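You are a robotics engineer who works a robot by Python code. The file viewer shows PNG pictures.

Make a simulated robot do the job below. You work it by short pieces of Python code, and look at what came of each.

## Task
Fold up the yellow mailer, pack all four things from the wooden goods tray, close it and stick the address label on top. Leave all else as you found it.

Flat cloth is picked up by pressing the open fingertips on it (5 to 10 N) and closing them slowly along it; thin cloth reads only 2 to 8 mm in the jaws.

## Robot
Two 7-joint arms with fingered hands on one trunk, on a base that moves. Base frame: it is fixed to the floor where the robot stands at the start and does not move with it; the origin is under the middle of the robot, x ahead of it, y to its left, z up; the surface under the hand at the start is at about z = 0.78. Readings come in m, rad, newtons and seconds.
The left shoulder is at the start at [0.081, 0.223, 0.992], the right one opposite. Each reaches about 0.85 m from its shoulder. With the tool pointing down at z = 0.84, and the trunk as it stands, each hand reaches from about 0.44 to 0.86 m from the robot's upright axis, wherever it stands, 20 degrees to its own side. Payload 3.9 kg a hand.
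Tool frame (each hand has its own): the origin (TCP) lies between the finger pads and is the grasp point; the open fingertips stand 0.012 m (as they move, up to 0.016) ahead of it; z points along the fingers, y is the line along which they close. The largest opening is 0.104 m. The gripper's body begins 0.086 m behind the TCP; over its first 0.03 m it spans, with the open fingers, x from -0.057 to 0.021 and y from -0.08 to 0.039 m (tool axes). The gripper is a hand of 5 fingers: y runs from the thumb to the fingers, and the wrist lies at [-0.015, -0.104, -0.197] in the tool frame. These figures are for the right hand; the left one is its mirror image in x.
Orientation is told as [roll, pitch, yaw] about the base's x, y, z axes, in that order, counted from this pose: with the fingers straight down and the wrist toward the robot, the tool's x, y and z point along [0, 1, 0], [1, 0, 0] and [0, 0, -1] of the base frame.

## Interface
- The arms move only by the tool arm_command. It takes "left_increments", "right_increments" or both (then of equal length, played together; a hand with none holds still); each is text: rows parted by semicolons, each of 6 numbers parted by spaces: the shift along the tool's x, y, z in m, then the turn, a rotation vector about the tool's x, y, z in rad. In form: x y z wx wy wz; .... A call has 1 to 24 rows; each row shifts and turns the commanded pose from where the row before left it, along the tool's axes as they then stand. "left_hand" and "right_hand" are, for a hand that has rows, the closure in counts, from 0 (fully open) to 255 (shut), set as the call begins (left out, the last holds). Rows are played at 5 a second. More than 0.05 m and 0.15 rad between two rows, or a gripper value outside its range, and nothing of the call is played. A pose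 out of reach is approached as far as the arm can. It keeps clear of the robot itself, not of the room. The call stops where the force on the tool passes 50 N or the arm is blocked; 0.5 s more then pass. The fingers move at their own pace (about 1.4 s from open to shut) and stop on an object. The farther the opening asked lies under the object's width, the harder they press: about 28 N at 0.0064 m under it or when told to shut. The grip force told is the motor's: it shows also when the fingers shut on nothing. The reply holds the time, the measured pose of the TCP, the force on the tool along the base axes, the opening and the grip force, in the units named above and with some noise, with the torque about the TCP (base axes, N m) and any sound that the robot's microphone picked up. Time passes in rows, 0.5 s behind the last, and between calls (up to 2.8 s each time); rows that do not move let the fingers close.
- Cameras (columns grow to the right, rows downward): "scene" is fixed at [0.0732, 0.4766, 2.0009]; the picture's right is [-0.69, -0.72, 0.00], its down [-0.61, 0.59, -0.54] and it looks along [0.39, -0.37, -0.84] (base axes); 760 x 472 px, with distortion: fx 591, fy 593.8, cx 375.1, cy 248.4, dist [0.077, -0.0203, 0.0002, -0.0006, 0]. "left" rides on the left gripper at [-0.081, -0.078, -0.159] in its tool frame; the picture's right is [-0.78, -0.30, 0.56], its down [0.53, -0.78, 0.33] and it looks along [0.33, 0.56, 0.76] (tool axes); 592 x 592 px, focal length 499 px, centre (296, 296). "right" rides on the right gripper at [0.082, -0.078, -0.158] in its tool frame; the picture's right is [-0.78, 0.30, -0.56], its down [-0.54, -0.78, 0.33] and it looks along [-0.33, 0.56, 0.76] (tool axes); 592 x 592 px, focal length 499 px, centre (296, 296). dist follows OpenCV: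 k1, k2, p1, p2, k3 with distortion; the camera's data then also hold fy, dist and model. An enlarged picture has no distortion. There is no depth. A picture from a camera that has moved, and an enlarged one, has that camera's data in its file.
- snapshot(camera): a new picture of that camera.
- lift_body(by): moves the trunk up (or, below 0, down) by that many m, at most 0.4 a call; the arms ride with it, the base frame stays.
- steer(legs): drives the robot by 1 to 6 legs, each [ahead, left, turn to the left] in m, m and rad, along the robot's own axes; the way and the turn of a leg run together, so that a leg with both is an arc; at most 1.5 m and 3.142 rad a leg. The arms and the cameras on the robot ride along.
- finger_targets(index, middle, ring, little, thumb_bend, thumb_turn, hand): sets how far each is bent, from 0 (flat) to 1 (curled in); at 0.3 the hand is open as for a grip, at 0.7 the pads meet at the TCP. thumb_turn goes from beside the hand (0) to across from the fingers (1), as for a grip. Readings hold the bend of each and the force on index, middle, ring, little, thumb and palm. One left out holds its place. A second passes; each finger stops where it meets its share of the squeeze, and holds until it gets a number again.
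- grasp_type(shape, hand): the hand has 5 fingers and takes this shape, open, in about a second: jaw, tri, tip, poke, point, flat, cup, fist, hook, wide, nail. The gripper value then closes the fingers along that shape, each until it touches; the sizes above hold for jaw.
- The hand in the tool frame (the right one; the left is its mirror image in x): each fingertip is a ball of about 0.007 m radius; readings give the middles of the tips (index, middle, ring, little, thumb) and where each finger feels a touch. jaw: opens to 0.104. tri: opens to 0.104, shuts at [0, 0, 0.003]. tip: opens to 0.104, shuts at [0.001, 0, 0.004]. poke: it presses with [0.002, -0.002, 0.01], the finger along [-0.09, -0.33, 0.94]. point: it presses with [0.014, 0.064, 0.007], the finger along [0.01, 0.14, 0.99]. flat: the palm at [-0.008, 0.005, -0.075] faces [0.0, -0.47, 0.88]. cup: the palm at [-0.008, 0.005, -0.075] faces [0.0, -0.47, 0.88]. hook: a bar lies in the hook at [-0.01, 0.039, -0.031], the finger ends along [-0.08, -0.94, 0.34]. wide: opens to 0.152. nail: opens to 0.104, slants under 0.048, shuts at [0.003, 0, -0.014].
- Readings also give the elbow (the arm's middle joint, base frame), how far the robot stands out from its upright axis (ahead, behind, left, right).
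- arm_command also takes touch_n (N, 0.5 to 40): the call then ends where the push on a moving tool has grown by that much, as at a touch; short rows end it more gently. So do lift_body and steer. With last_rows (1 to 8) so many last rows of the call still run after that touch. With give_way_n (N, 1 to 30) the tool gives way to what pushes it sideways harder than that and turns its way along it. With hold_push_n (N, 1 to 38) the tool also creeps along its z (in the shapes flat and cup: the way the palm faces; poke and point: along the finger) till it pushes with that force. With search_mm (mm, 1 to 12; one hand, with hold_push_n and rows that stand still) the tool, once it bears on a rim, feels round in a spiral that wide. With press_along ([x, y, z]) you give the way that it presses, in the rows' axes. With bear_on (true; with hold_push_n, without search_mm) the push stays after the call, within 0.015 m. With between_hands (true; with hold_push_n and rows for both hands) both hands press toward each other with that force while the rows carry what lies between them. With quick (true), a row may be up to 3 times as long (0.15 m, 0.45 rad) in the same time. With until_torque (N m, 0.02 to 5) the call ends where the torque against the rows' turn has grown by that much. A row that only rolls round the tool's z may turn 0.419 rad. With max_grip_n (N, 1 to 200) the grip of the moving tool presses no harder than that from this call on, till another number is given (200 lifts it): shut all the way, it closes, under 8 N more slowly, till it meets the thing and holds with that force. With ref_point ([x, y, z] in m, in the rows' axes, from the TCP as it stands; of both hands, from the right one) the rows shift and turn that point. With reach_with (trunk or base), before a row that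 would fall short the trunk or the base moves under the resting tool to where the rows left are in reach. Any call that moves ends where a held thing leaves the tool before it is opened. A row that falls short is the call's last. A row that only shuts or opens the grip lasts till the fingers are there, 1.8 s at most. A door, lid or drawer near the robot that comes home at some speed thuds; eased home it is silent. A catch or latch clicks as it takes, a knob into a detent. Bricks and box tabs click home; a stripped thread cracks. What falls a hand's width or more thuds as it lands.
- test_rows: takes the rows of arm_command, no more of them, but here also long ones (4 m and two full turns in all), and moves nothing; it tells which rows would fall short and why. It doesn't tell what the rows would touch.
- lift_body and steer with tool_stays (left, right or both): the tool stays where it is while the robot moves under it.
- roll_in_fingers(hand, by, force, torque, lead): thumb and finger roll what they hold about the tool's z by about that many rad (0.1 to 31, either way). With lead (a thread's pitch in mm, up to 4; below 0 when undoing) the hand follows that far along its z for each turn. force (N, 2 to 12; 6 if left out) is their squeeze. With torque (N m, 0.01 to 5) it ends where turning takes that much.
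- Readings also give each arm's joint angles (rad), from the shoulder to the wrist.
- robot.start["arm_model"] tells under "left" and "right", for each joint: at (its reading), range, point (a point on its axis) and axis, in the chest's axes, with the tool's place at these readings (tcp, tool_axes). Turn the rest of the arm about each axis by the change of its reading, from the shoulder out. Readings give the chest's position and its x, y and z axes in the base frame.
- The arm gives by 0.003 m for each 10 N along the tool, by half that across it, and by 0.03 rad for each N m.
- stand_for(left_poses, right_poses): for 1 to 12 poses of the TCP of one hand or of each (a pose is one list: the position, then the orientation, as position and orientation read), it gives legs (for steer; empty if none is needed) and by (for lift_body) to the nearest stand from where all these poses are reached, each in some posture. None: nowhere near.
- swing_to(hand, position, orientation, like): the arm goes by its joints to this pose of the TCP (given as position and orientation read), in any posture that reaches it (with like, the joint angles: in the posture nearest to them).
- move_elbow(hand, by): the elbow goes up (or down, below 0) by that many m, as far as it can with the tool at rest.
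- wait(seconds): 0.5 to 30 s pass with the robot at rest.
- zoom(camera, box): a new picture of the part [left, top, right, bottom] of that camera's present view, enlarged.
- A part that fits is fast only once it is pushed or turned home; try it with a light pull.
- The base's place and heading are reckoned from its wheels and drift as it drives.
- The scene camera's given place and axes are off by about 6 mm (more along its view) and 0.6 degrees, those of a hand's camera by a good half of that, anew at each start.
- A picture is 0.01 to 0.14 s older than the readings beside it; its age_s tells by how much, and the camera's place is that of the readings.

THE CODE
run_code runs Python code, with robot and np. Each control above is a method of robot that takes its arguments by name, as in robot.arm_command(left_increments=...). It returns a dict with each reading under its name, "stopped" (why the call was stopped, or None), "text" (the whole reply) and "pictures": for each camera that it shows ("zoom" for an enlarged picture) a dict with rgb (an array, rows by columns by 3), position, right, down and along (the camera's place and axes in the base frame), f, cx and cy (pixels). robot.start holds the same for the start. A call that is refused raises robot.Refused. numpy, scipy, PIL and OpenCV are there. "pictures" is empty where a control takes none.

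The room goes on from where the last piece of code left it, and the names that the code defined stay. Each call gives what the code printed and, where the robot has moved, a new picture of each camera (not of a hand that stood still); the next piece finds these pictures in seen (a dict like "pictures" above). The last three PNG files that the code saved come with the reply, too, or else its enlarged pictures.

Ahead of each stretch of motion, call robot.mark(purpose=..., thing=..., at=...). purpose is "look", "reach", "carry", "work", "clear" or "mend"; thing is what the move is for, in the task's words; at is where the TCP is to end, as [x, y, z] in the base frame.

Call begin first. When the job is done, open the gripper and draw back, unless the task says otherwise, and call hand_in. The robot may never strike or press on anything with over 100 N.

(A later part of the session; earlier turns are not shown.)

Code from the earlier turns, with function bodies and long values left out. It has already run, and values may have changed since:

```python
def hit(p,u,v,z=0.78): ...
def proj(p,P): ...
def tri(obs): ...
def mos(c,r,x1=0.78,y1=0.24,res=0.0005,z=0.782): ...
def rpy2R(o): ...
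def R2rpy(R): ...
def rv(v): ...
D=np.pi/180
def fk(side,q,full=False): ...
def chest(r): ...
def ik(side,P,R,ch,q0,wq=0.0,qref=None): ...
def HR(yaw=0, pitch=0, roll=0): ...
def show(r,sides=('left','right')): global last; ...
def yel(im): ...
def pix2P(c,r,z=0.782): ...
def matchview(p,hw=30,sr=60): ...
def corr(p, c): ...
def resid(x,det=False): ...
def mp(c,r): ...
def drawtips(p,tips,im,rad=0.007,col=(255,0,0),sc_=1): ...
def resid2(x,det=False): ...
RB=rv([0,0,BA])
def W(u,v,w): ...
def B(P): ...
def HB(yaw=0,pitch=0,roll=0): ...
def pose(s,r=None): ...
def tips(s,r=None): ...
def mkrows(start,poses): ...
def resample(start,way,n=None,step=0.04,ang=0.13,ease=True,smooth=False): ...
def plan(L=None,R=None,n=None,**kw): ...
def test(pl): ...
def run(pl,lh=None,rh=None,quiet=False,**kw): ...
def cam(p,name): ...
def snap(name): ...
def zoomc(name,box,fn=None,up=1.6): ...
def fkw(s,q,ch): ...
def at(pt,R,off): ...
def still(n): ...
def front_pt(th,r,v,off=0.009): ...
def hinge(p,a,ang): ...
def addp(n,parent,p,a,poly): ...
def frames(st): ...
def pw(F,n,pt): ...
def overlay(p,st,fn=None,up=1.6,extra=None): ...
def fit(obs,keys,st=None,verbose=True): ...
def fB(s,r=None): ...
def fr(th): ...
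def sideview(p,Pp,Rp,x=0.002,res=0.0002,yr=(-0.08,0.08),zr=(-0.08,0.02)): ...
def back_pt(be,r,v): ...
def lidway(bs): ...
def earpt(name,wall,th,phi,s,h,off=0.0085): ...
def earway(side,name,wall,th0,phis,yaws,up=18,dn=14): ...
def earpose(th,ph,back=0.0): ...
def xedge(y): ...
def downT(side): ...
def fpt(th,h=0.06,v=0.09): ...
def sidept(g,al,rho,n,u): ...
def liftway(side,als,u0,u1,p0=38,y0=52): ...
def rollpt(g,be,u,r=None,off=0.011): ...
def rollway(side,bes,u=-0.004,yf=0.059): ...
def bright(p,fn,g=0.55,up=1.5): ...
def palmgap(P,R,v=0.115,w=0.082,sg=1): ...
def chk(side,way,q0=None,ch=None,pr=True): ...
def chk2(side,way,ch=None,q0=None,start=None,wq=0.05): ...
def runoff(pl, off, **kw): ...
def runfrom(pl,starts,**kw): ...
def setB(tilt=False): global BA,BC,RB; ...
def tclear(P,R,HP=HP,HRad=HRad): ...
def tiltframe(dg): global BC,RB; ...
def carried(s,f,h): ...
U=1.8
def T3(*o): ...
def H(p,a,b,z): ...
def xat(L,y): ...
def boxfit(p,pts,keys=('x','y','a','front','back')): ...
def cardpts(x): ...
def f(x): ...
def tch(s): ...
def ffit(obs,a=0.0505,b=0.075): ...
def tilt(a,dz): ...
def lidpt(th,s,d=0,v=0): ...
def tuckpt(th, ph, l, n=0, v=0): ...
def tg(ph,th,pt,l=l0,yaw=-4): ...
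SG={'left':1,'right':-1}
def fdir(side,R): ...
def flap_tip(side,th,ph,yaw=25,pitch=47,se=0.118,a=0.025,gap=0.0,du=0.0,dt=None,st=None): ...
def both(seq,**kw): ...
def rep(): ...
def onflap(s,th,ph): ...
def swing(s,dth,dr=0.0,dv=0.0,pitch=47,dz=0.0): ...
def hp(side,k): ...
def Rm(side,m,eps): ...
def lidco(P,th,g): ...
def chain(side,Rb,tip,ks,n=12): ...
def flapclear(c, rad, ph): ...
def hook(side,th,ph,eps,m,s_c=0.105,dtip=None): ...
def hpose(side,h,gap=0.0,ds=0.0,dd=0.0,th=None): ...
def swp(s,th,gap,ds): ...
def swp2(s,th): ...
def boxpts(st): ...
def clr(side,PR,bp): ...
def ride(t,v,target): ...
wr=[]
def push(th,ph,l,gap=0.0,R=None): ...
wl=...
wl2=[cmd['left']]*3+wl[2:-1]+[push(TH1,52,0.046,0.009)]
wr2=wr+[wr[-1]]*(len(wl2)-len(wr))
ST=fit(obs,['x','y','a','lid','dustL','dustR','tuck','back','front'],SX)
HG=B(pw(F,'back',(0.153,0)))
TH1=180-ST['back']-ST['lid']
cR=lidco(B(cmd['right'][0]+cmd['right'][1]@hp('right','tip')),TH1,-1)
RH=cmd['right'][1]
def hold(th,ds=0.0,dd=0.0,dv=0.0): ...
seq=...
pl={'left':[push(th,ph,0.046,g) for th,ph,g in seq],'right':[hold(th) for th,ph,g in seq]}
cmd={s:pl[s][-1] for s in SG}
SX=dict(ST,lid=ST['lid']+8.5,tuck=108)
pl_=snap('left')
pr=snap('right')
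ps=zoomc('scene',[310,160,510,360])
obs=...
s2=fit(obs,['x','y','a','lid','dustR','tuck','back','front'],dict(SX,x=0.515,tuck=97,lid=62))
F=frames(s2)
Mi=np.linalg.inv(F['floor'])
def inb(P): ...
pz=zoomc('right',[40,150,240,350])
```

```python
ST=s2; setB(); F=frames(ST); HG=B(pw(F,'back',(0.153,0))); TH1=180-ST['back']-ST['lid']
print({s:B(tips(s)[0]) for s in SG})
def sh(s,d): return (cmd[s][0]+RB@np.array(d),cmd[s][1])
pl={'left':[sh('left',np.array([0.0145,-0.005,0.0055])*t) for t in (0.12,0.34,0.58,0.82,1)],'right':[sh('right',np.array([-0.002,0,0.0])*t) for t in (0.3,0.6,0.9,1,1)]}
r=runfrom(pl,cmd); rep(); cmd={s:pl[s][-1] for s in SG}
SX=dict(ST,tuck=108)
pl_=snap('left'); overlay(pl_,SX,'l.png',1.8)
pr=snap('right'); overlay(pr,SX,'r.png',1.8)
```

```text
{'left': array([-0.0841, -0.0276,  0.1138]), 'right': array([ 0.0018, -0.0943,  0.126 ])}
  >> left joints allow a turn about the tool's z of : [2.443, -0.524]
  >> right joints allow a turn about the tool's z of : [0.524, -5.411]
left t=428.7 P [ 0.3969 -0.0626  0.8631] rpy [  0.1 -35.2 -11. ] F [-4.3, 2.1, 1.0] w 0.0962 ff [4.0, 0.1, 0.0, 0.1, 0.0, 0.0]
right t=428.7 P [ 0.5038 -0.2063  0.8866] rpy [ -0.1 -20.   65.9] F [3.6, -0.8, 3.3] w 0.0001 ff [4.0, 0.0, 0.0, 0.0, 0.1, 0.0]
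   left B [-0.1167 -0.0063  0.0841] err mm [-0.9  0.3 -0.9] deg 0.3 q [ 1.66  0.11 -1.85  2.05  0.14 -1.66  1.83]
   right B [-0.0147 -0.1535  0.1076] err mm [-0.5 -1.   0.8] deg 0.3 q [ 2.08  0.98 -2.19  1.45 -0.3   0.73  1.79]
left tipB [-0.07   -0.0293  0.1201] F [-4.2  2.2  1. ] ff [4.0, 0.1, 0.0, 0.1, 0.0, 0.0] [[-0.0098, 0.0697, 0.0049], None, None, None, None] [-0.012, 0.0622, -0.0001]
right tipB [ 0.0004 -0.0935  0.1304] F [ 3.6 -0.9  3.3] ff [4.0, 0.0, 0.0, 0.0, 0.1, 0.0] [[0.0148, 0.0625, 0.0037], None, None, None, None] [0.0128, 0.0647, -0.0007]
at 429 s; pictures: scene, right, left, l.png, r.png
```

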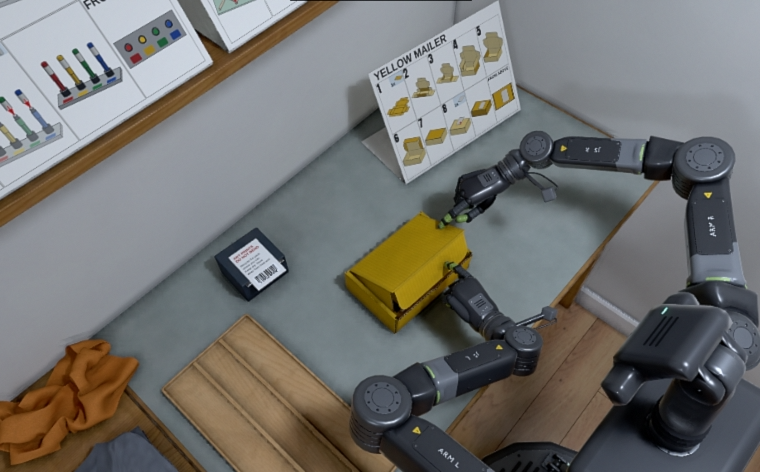

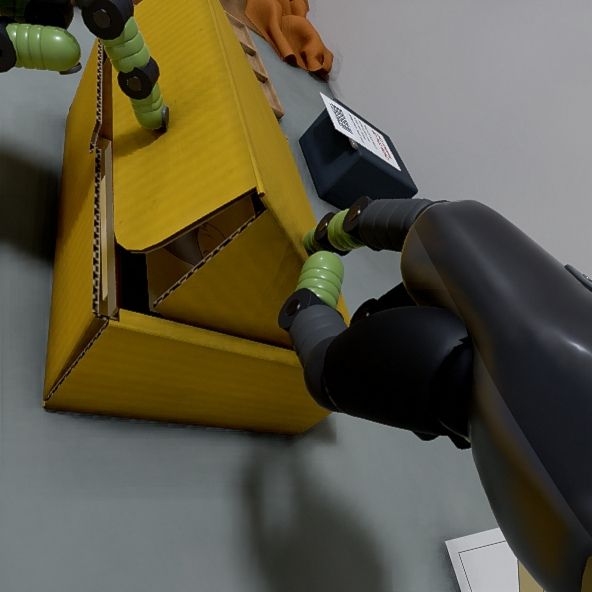

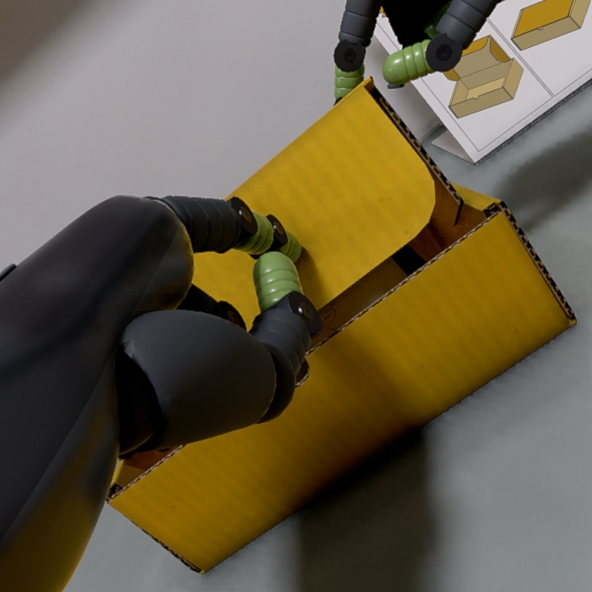

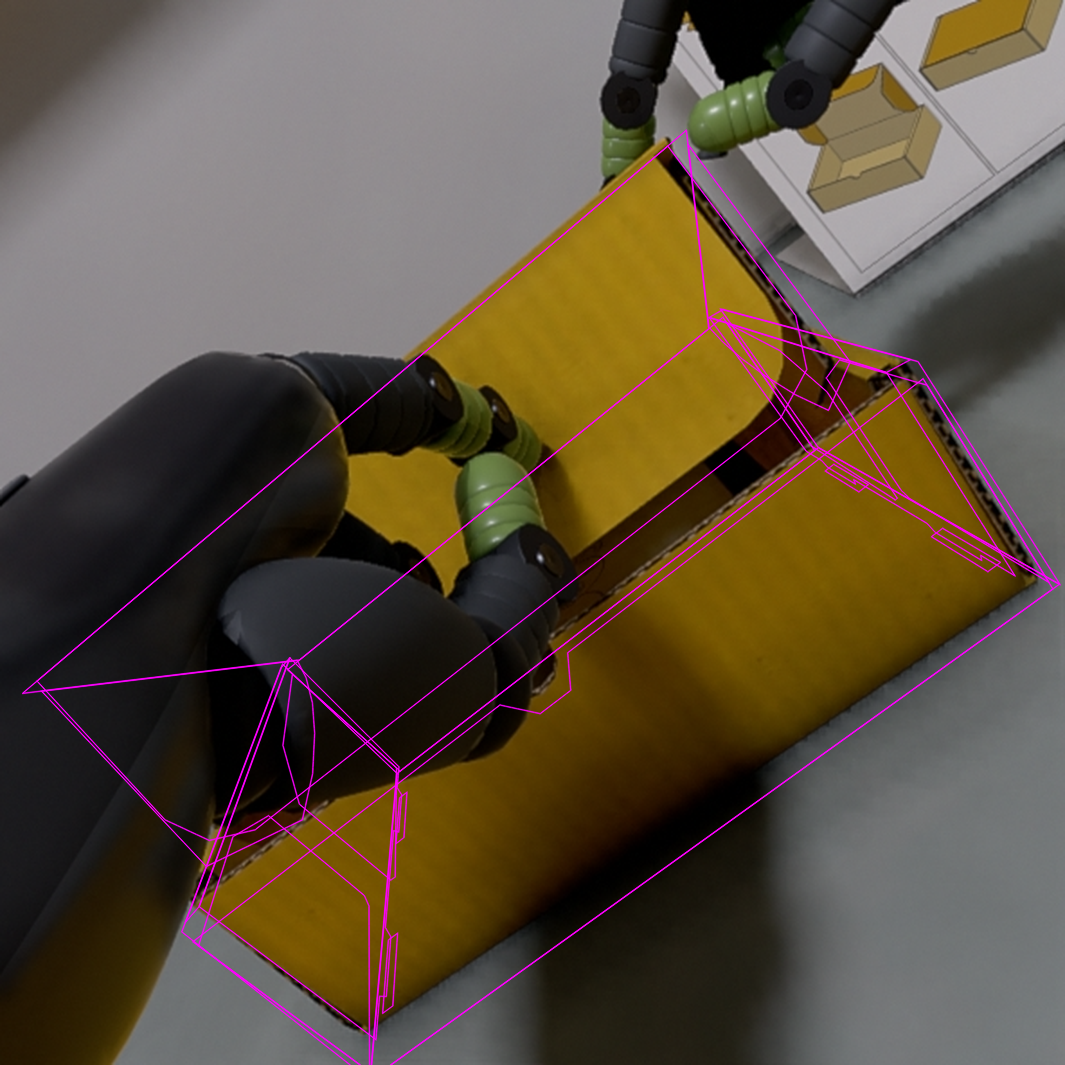

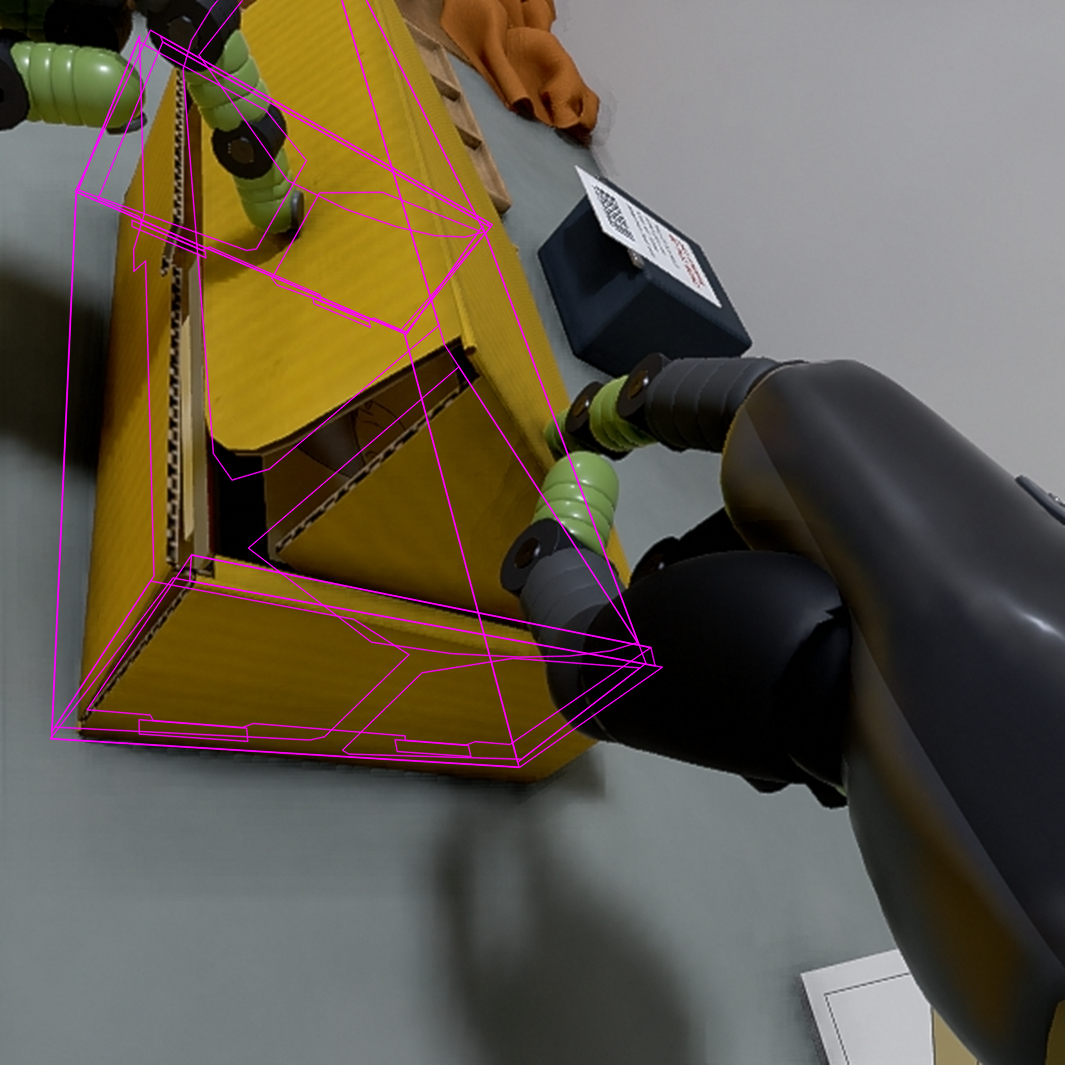

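```python
obs=[(pr,'lid',(0.3077,-0.111),(469/U,350/U)),(pr,'dustR',(0.2784,-0.174),(274/U,553/U)),(pr,'front',(-0.152,-0.118,0.0),(168/U,569/U)),(pr,'sideR',(-0.0803,-0.195,0.0),(195/U,583/U)),(pr,'sideR',(0.0803,-0.1215,0.0),(526/U,782/U)),(pr,'sideR',(-0.0803,-0.1215,0.0),(79/U,733/U)),(pr,'tuck',(0.358,-0.1055),(268/U,451/U)),
(pl_,'lid',(0.3077,-0.111),(667/U,140/U)),(pl_,'dustR',(0.2784,-0.174),(830/U,366/U)),(pl_,'front',(-0.152,0.118,0.0),(195/U,903/U)),(pl_,'front',(-0.152,-0.118,0.0),(903/U,378/U)),(pl_,'sideR',(-0.0803,-0.195,0.0),(904/U,363/U)),(pl_,'sideR',(-0.0803,-0.1215,0.0),(1038/U,577/U)),(pl_,'sideL',(-0.0803,0.1215,0.0),(361/U,1031/U)),(pl_,'tuck',(0.3755,-0.088),(752/U,421/U))]
s2=fit(obs,['x','y','a','lid','dustR','tuck','back','front'],dict(SX,x=0.522,tuck=99))
F=frames(s2); Mi=np.linalg.inv(F['floor'])
print('tuck tip',inb(pw(F,'tuck',(0.3755,0))),'crease',inb(pw(F,'lid',(0.3077,0))),'rim',inb(pw(F,'front',(-0.152,0.03))),'theta',180-s2['back']-s2['lid'],{s:inb(tips(s)[0]) for s in SG})
overlay(pl_,s2,'l.png',1.8); overlay(pr,s2,'r.png',1.8)
ps=zoomc('scene',[310,160,510,360]); overlay(ps,s2,'s.png',1.8)
```

```text
{'x': 0.5249, 'y': -0.0531, 'a': -1.2101, 'lid': 58.5179, 'dustR': 89.1934, 'tuck': 98.4556, 'back': 92.2005, 'front': 87.693} res mm [ 0.4 -0.   0.6 -1.3  0.5 -0.9 -0.  -1.9  3.6  0.4 -1.6 -0.8  0.5 -0.1  1.1 -0.1  0.5 -0.9  1.3  0.5 -0.2  1.9 -0.8  0.1  0.2  0.2 -0.3  0.9  3.2 -0.4]
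tuck tip [-0.0818  0.      0.0867] crease [-0.0577  0.      0.1501] rim [-0.0829  0.03    0.0734] theta 29.281636083988523 {'left': array([-0.0798, -0.0326,  0.1201]), 'right': array([-0.0061, -0.0928,  0.1304])}
at 429 s; pictures: l.png, r.png, s.png
```

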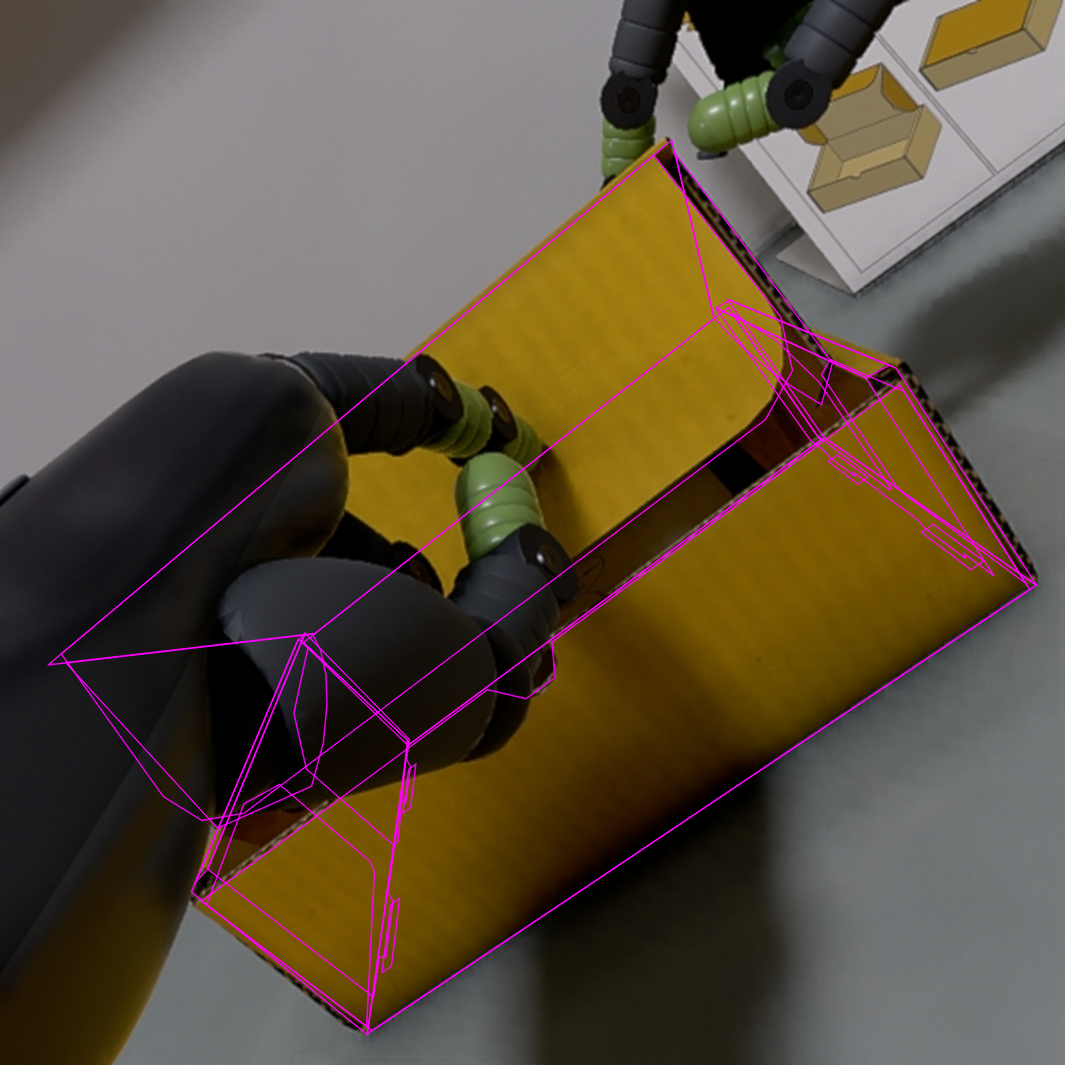

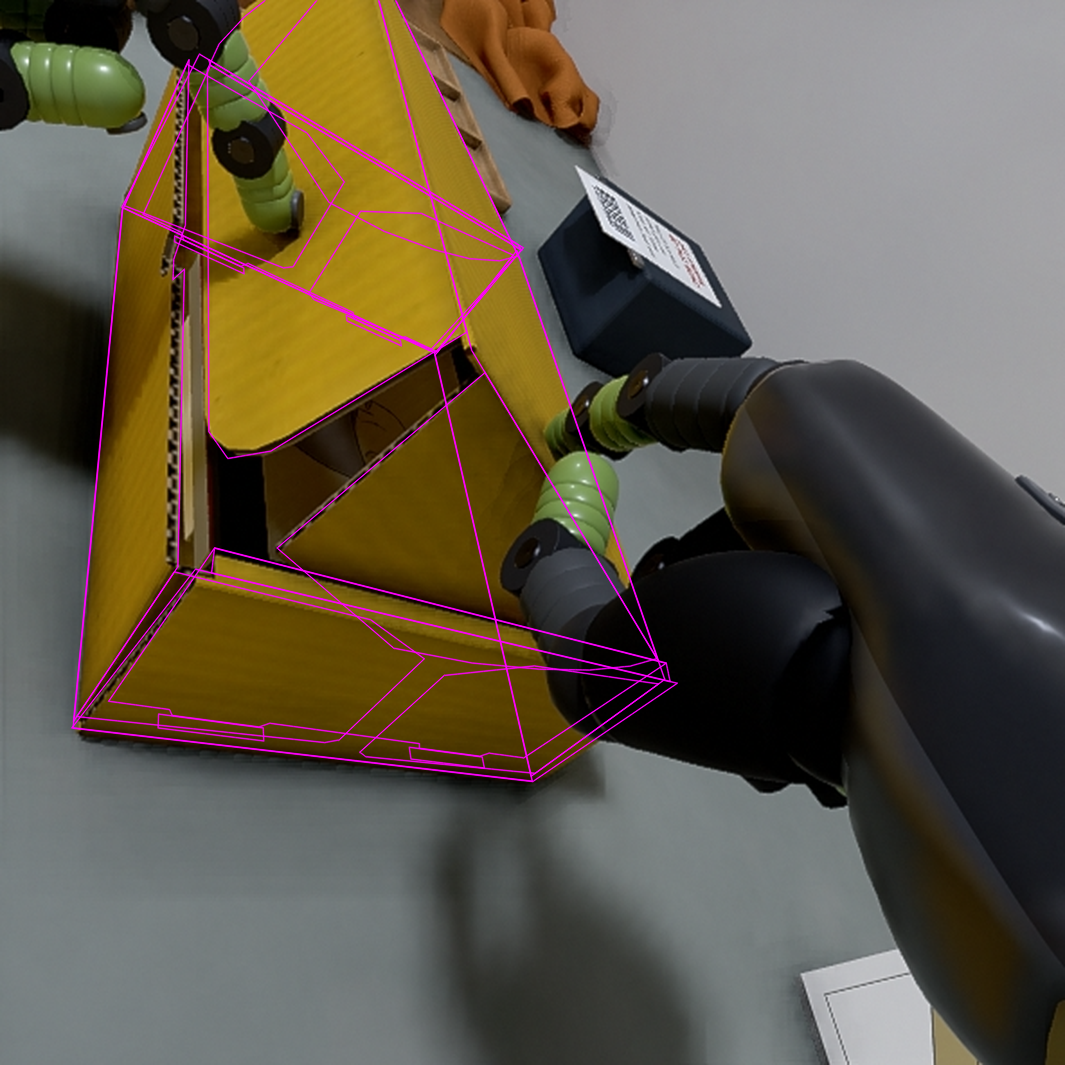

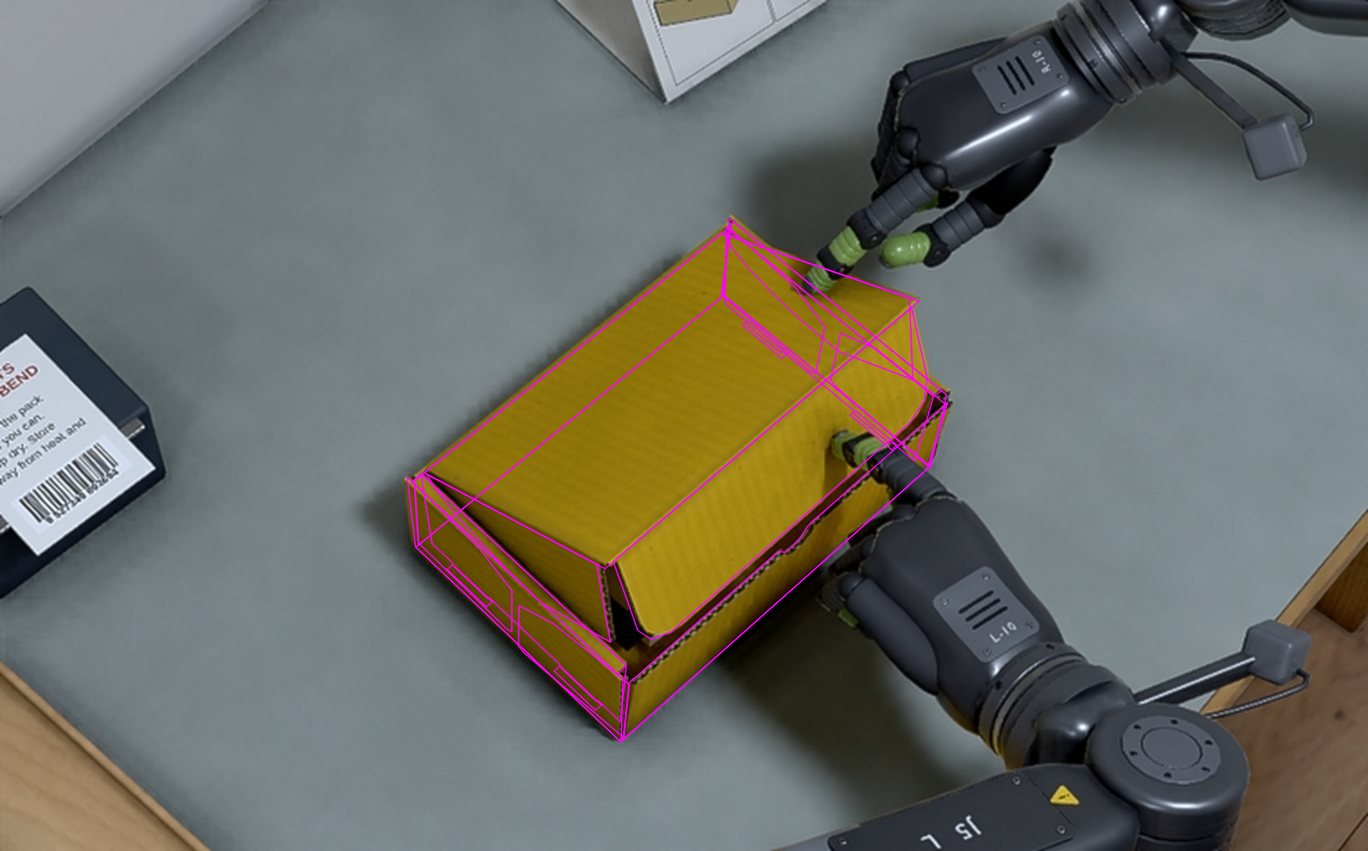

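```python
ST=s2; setB(); F=frames(ST); HG=B(pw(F,'back',(0.153,0))); TH1=180-ST['back']-ST['lid']
pl={'left':[sh('left',d) for d in ((0.0015,-0.001,0.0),(0.004,-0.0025,0),(0.0065,-0.004,-0.001),(0.008,-0.005,-0.003))],'right':[sh('right',d) for d in ((-0.0005,0.0005,0),(-0.0013,0.0012,-0.0003),(-0.002,0.002,-0.001),(-0.0028,0.0022,-0.0022))]}
r=runfrom(pl,cmd); rep(); cmd={s:pl[s][-1] for s in SG}
SX=dict(ST,tuck=106,lid=ST['lid']+1)
pl_=snap('left'); overlay(pl_,SX,'l.png',1.8)
pr=snap('right'); overlay(pr,SX,'r.png',1.8)
```

```text
>> left joints allow a turn about the tool's z of : [2.443, -1.222]
  >> right joints allow a turn about the tool's z of : [0.524, -5.411]
left t=430.1 P [ 0.4045 -0.069   0.8613] rpy [  0.  -35.4 -11.1] F [-5.3, 2.3, 0.1] w 0.0962 ff [5.7, 0.0, 0.0, 0.0, 0.0, 0.0]
right t=430.1 P [ 0.5033 -0.2036  0.8837] rpy [  0.1 -20.2  65.5] F [5.4, -0.3, 2.5] w 0.096 ff [4.5, 0.1, 0.1, 0.1, 0.1, 0.1]
   left B [-0.12   -0.0184  0.0823] err mm [-1.2 -0.9  0.3] deg 0.4 q [ 1.65  0.1  -1.84  2.01  0.14 -1.63  1.82]
   right B [-0.0184 -0.1509  0.1047] err mm [ 1.8 -0.5  0.1] deg 0.7 q [ 2.08  0.98 -2.19  1.46 -0.31  0.71  1.8 ]
left tipB [-0.0733 -0.041   0.1176] F [-5.3  2.2  0.1] ff [5.7, 0.0, 0.0, 0.0, 0.0, 0.0] [[-0.0099, 0.0678, 0.0053], None, None, None, None] [-0.0143, 0.0611, 0.0001]
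right tipB [-0.0071 -0.0918  0.1258] F [ 5.4 -0.2  2.5] ff [4.5, 0.1, 0.1, 0.1, 0.1, 0.1] [[0.0159, 0.0605, 0.0032], None, None, None, None] [0.013, 0.0624, 0.0005]
at 430 s; pictures: scene, right, left, l.png, r.png
```

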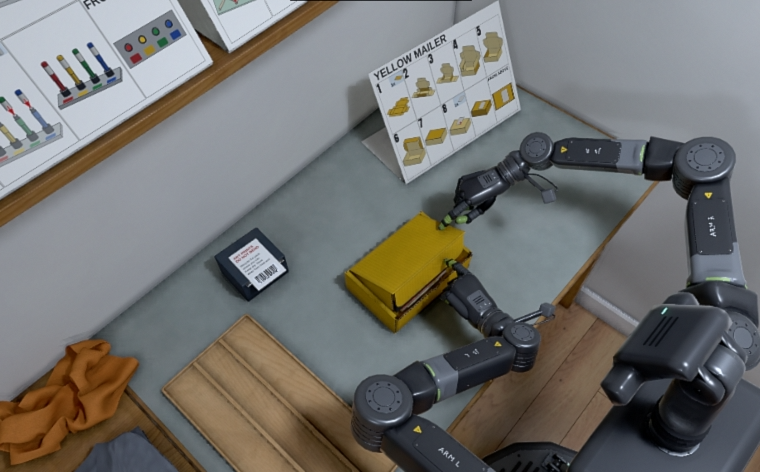

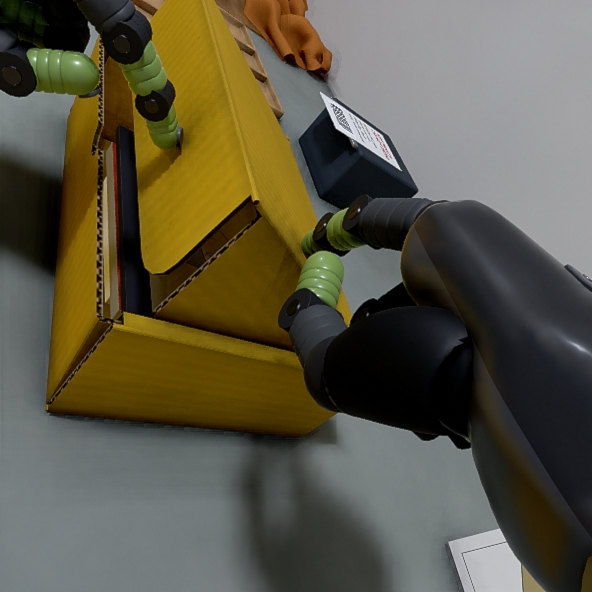

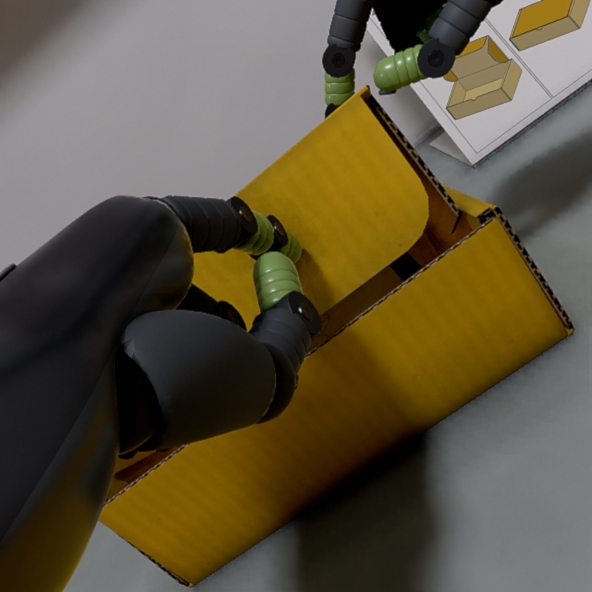

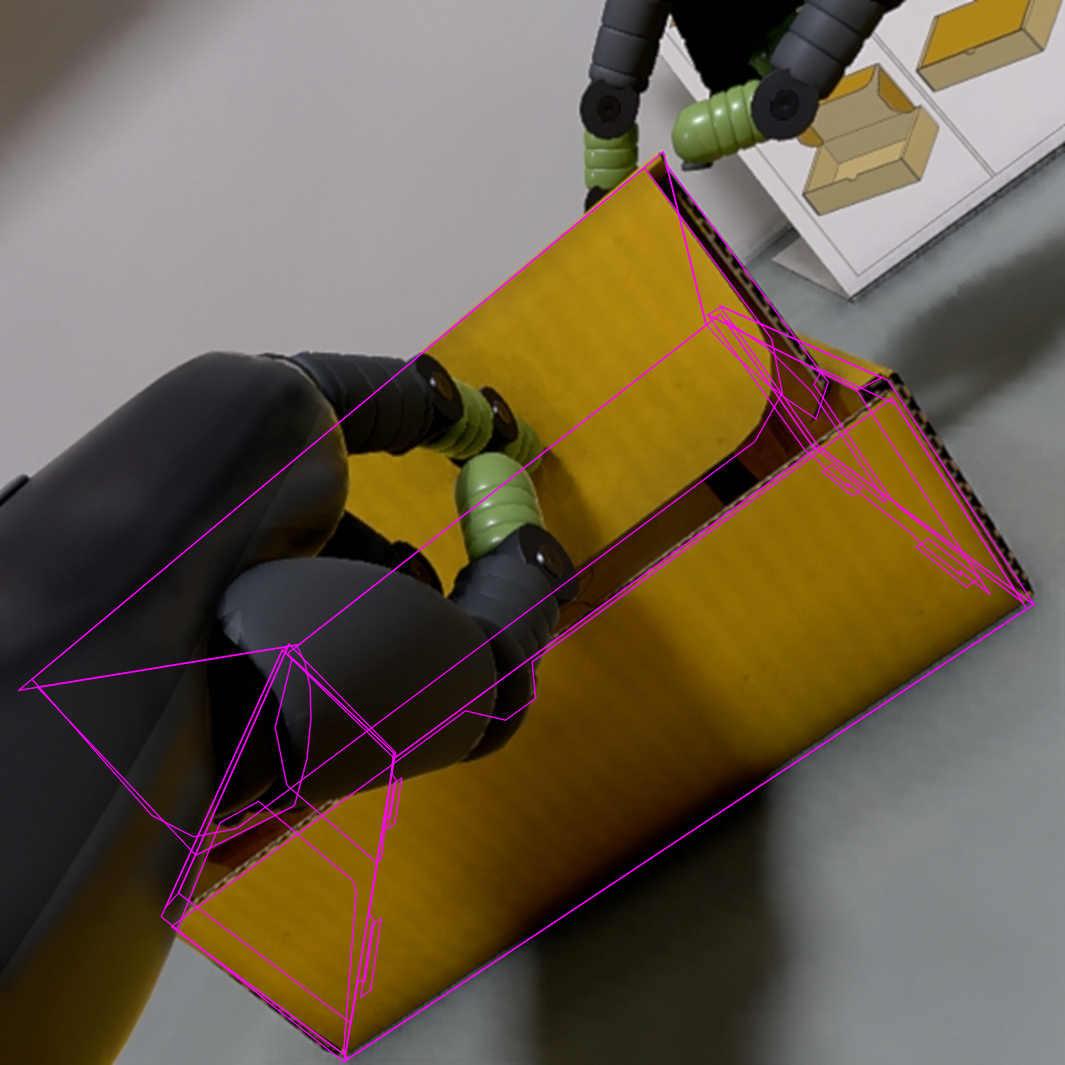

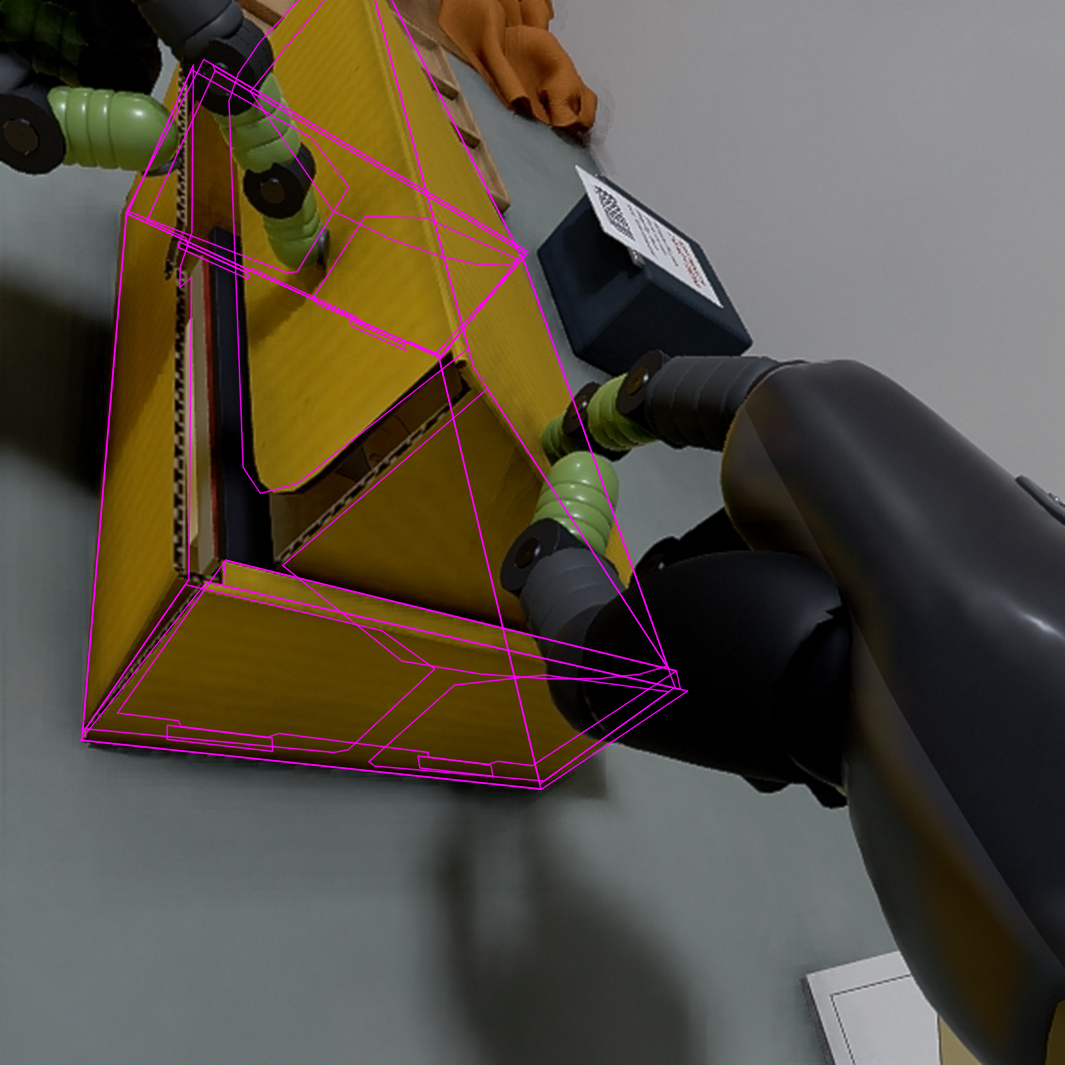

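```python
tc={s:B(cmd[s][0]+cmd[s][1]@hp(s,'tip')) for s in SG}
def about(s,dth,extra=(0,0,0)):
    rel=tc[s]-HG; a=dth*D; du,dw=rel[0],rel[2]
    p=np.array([HG[0]+du*np.cos(a)-dw*np.sin(a),tc[s][1],HG[2]+du*np.sin(a)+dw*np.cos(a)])+extra
    return at(p,cmd[s][1],hp(s,'tip'))
dd=(1.2,3.5,6,8.5,10.5,11.5)
pl={'left':[about('left',a,(-0.002*a/11.5,0,0)) for a in dd],'right':[about('right',a) for a in dd]}
print([B(pl[s][-1][0]+pl[s][-1][1]@hp(s,'tip')).round(4) for s in SG])
r=runfrom(pl,cmd); rep(); cmd={s:pl[s][-1] for s in SG}
SX=dict(ST,tuck=105,lid=ST['lid']+12.5)
pl_=snap('left'); overlay(pl_,SX,'l.png',1.8)
pr=snap('right'); overlay(pr,SX,'r.png',1.8)
```

```text
[array([-0.0779, -0.0399,  0.0877]), array([-0.0188, -0.0903,  0.1073])]
  >> left joints allow a turn about the tool's z of : [2.618, -1.222]
  >> right joints allow a turn about the tool's z of : [0.524, -5.411]
left t=431.8 P [ 0.3966 -0.0686  0.8301] rpy [  0.1 -35.2 -11.3] F [-3.9, 0.9, -0.1] w 0.0 ff [4.8, 0.0, 0.1, 0.0, 0.0, 0.0]
right t=431.8 P [ 0.4945 -0.2046  0.8661] rpy [  0.1 -20.2  65.5] F [3.7, -0.7, 3.5] w 0.0 ff [4.0, 0.1, 0.0, 0.1, 0.0, 0.0]
   left B [-0.1279 -0.0182  0.0511] err mm [-1.4 -0.7 -0.7] deg 0.4 q [ 1.59  0.09 -1.9   1.99  0.07 -1.64  1.86]
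   right B [-0.0272 -0.1521  0.0871] err mm [ 1.5 -1.7  1. ] deg 0.6 q [ 2.04  1.01 -2.19  1.5  -0.31  0.68  1.76]
left tipB [-0.0794 -0.0414  0.087 ] F [-3.9  0.8 -0.1] ff [4.8, 0.0, 0.1, 0.0, 0.0, 0.0] [[-0.0108, 0.0695, 0.0051], None, None, None, None] [-0.0144, 0.0631, 0.0005]
right tipB [-0.0171 -0.0932  0.1085] F [ 3.7 -0.6  3.5] ff [4.0, 0.1, 0.0, 0.1, 0.0, 0.0] [[0.0165, 0.06, 0.0039], None, None, None, None] [0.014, 0.0619, 0.0]
at 432 s; pictures: scene, right, left, l.png, r.png
```

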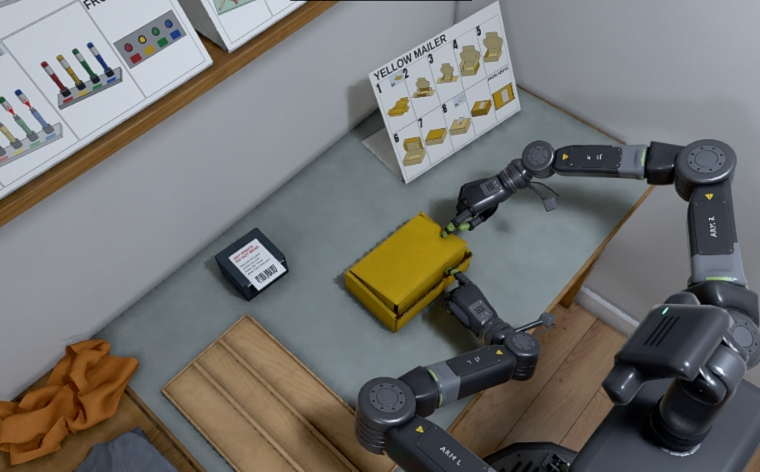

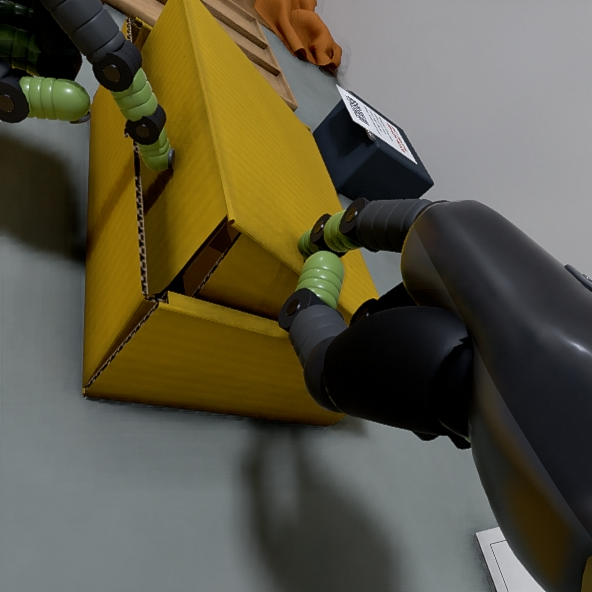

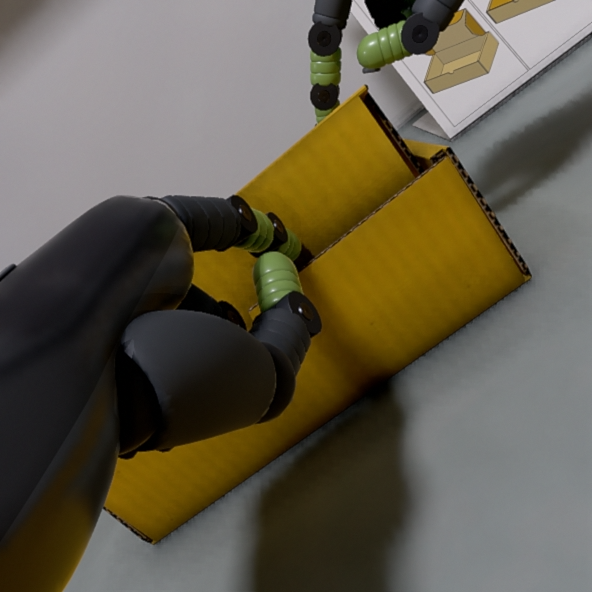

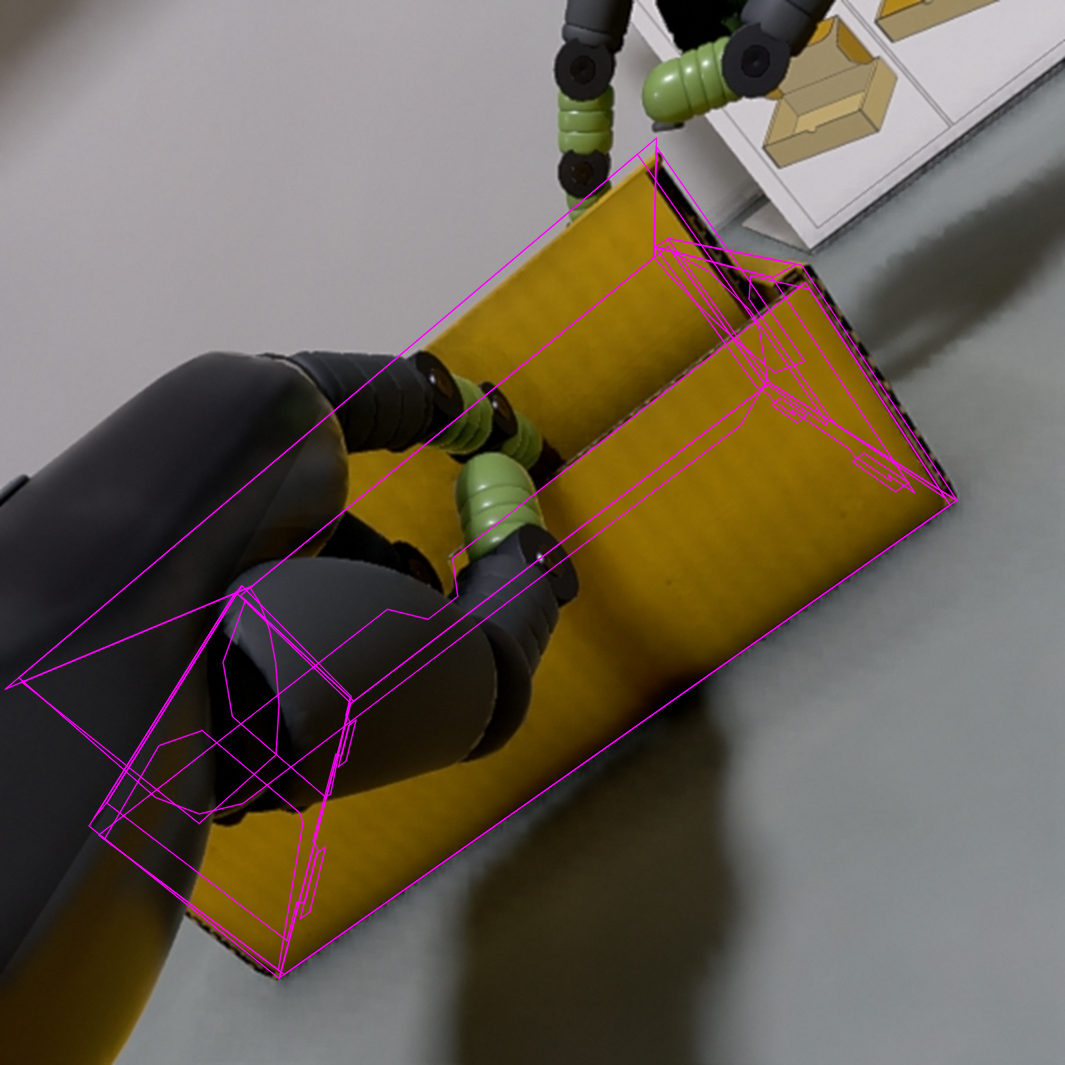

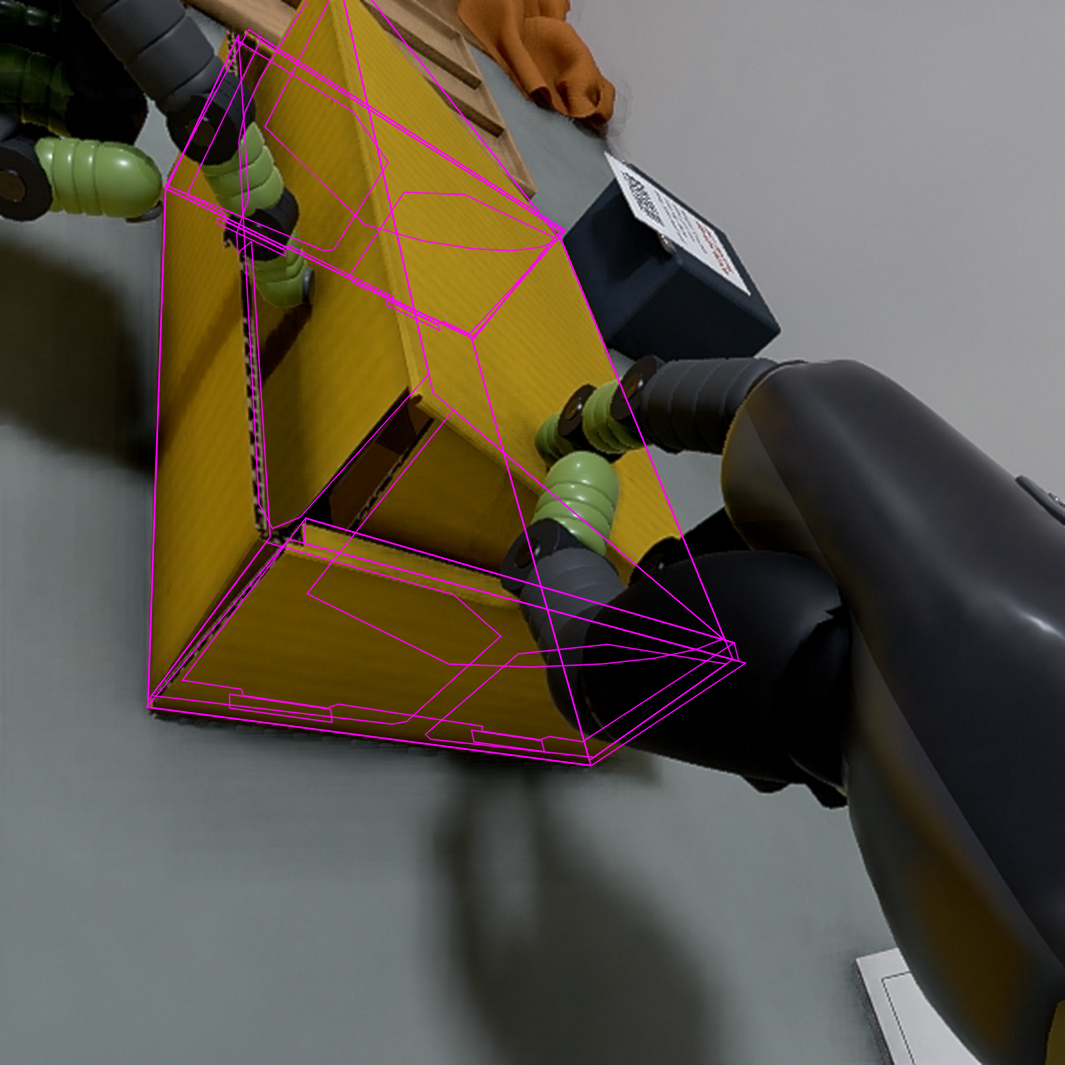

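```python
tc={s:B(cmd[s][0]+cmd[s][1]@hp(s,'tip')) for s in SG}
dd=(0.3,1.5,4,7,10,12.5,14,14.6)
wl=[sh('left',d) for d in ((-0.004,0,0.001),(-0.012,0,0.004),(-0.02,0.003,0.012),(-0.026,0.009,0.022),(-0.030,0.018,0.032),(-0.032,0.028,0.04),(-0.033,0.036,0.045),(-0.033,0.04,0.047))]
pl={'left':wl,'right':[about('right',a) for a in dd]}
print([B(pl[s][-1][0]+pl[s][-1][1]@hp(s,'tip')).round(4) for s in SG])
robot.mark(purpose='work',thing='lid of the yellow mailer',at=[float(x) for x in pl['right'][-1][0]])
r=runfrom(pl,cmd); rep(); cmd={s:pl[s][-1] for s in SG}
SX=dict(ST,tuck=88,lid=180-ST['back'])
pl_=snap('left'); bright(pl_,'l.png',0.7,1.8)
pr=snap('right'); bright(pr,'r.png',0.7,1.8)
ps=zoomc('scene',[310,170,510,360]); bright(ps,'s.png',0.8,1.8)
```

```text
[array([-0.1109,  0.0001,  0.1347]), array([-0.024 , -0.0903,  0.0821])]
  >> left joints allow a turn about the tool's z of : [2.793, -0.349]
  >> right joints allow a turn about the tool's z of : [0.524, -5.411]
left t=433.8 P [ 0.3668 -0.0283  0.8772] rpy [ -0.1 -35.1 -11. ] F [-0.2, 0.1, -1.0] w 0.0 ff [0.0, 0.0, 0.1, 0.0, 0.1, 0.1]
right t=433.8 P [ 0.4884 -0.2022  0.8399] rpy [  0.2 -20.1  66.1] F [-0.6, -0.5, 3.2] w 0.096 ff [3.3, 0.0, 0.0, 0.1, 0.0, 0.0]
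   left B [-0.1586  0.0215  0.0982] err mm [ 1.  -1.1 -0.6] deg 0.2 q [ 1.67  0.19 -1.84  2.22  0.14 -1.75  1.84]
   right B [-0.0333 -0.1498  0.0609] err mm [0.5 0.6 0.1] deg 0.2 q [ 1.97  1.01 -2.17  1.5  -0.3   0.66  1.7 ]
left tipB [-0.1102 -0.0005  0.1341] F [-0.2  0.1 -1. ] ff [0.0, 0.0, 0.1, 0.0, 0.1, 0.1] None [-0.0134, 0.0627, 0.0002]
right tipB [-0.0234 -0.0909  0.0833] F [-0.6 -0.5  3.2] ff [3.3, 0.0, 0.0, 0.1, 0.0, 0.0] [[0.0141, 0.0615, 0.0042], None, None, None, None] [0.0136, 0.0623, -0.001]
at 434 s; pictures: scene, right, left, l.png, r.png, s.png
```

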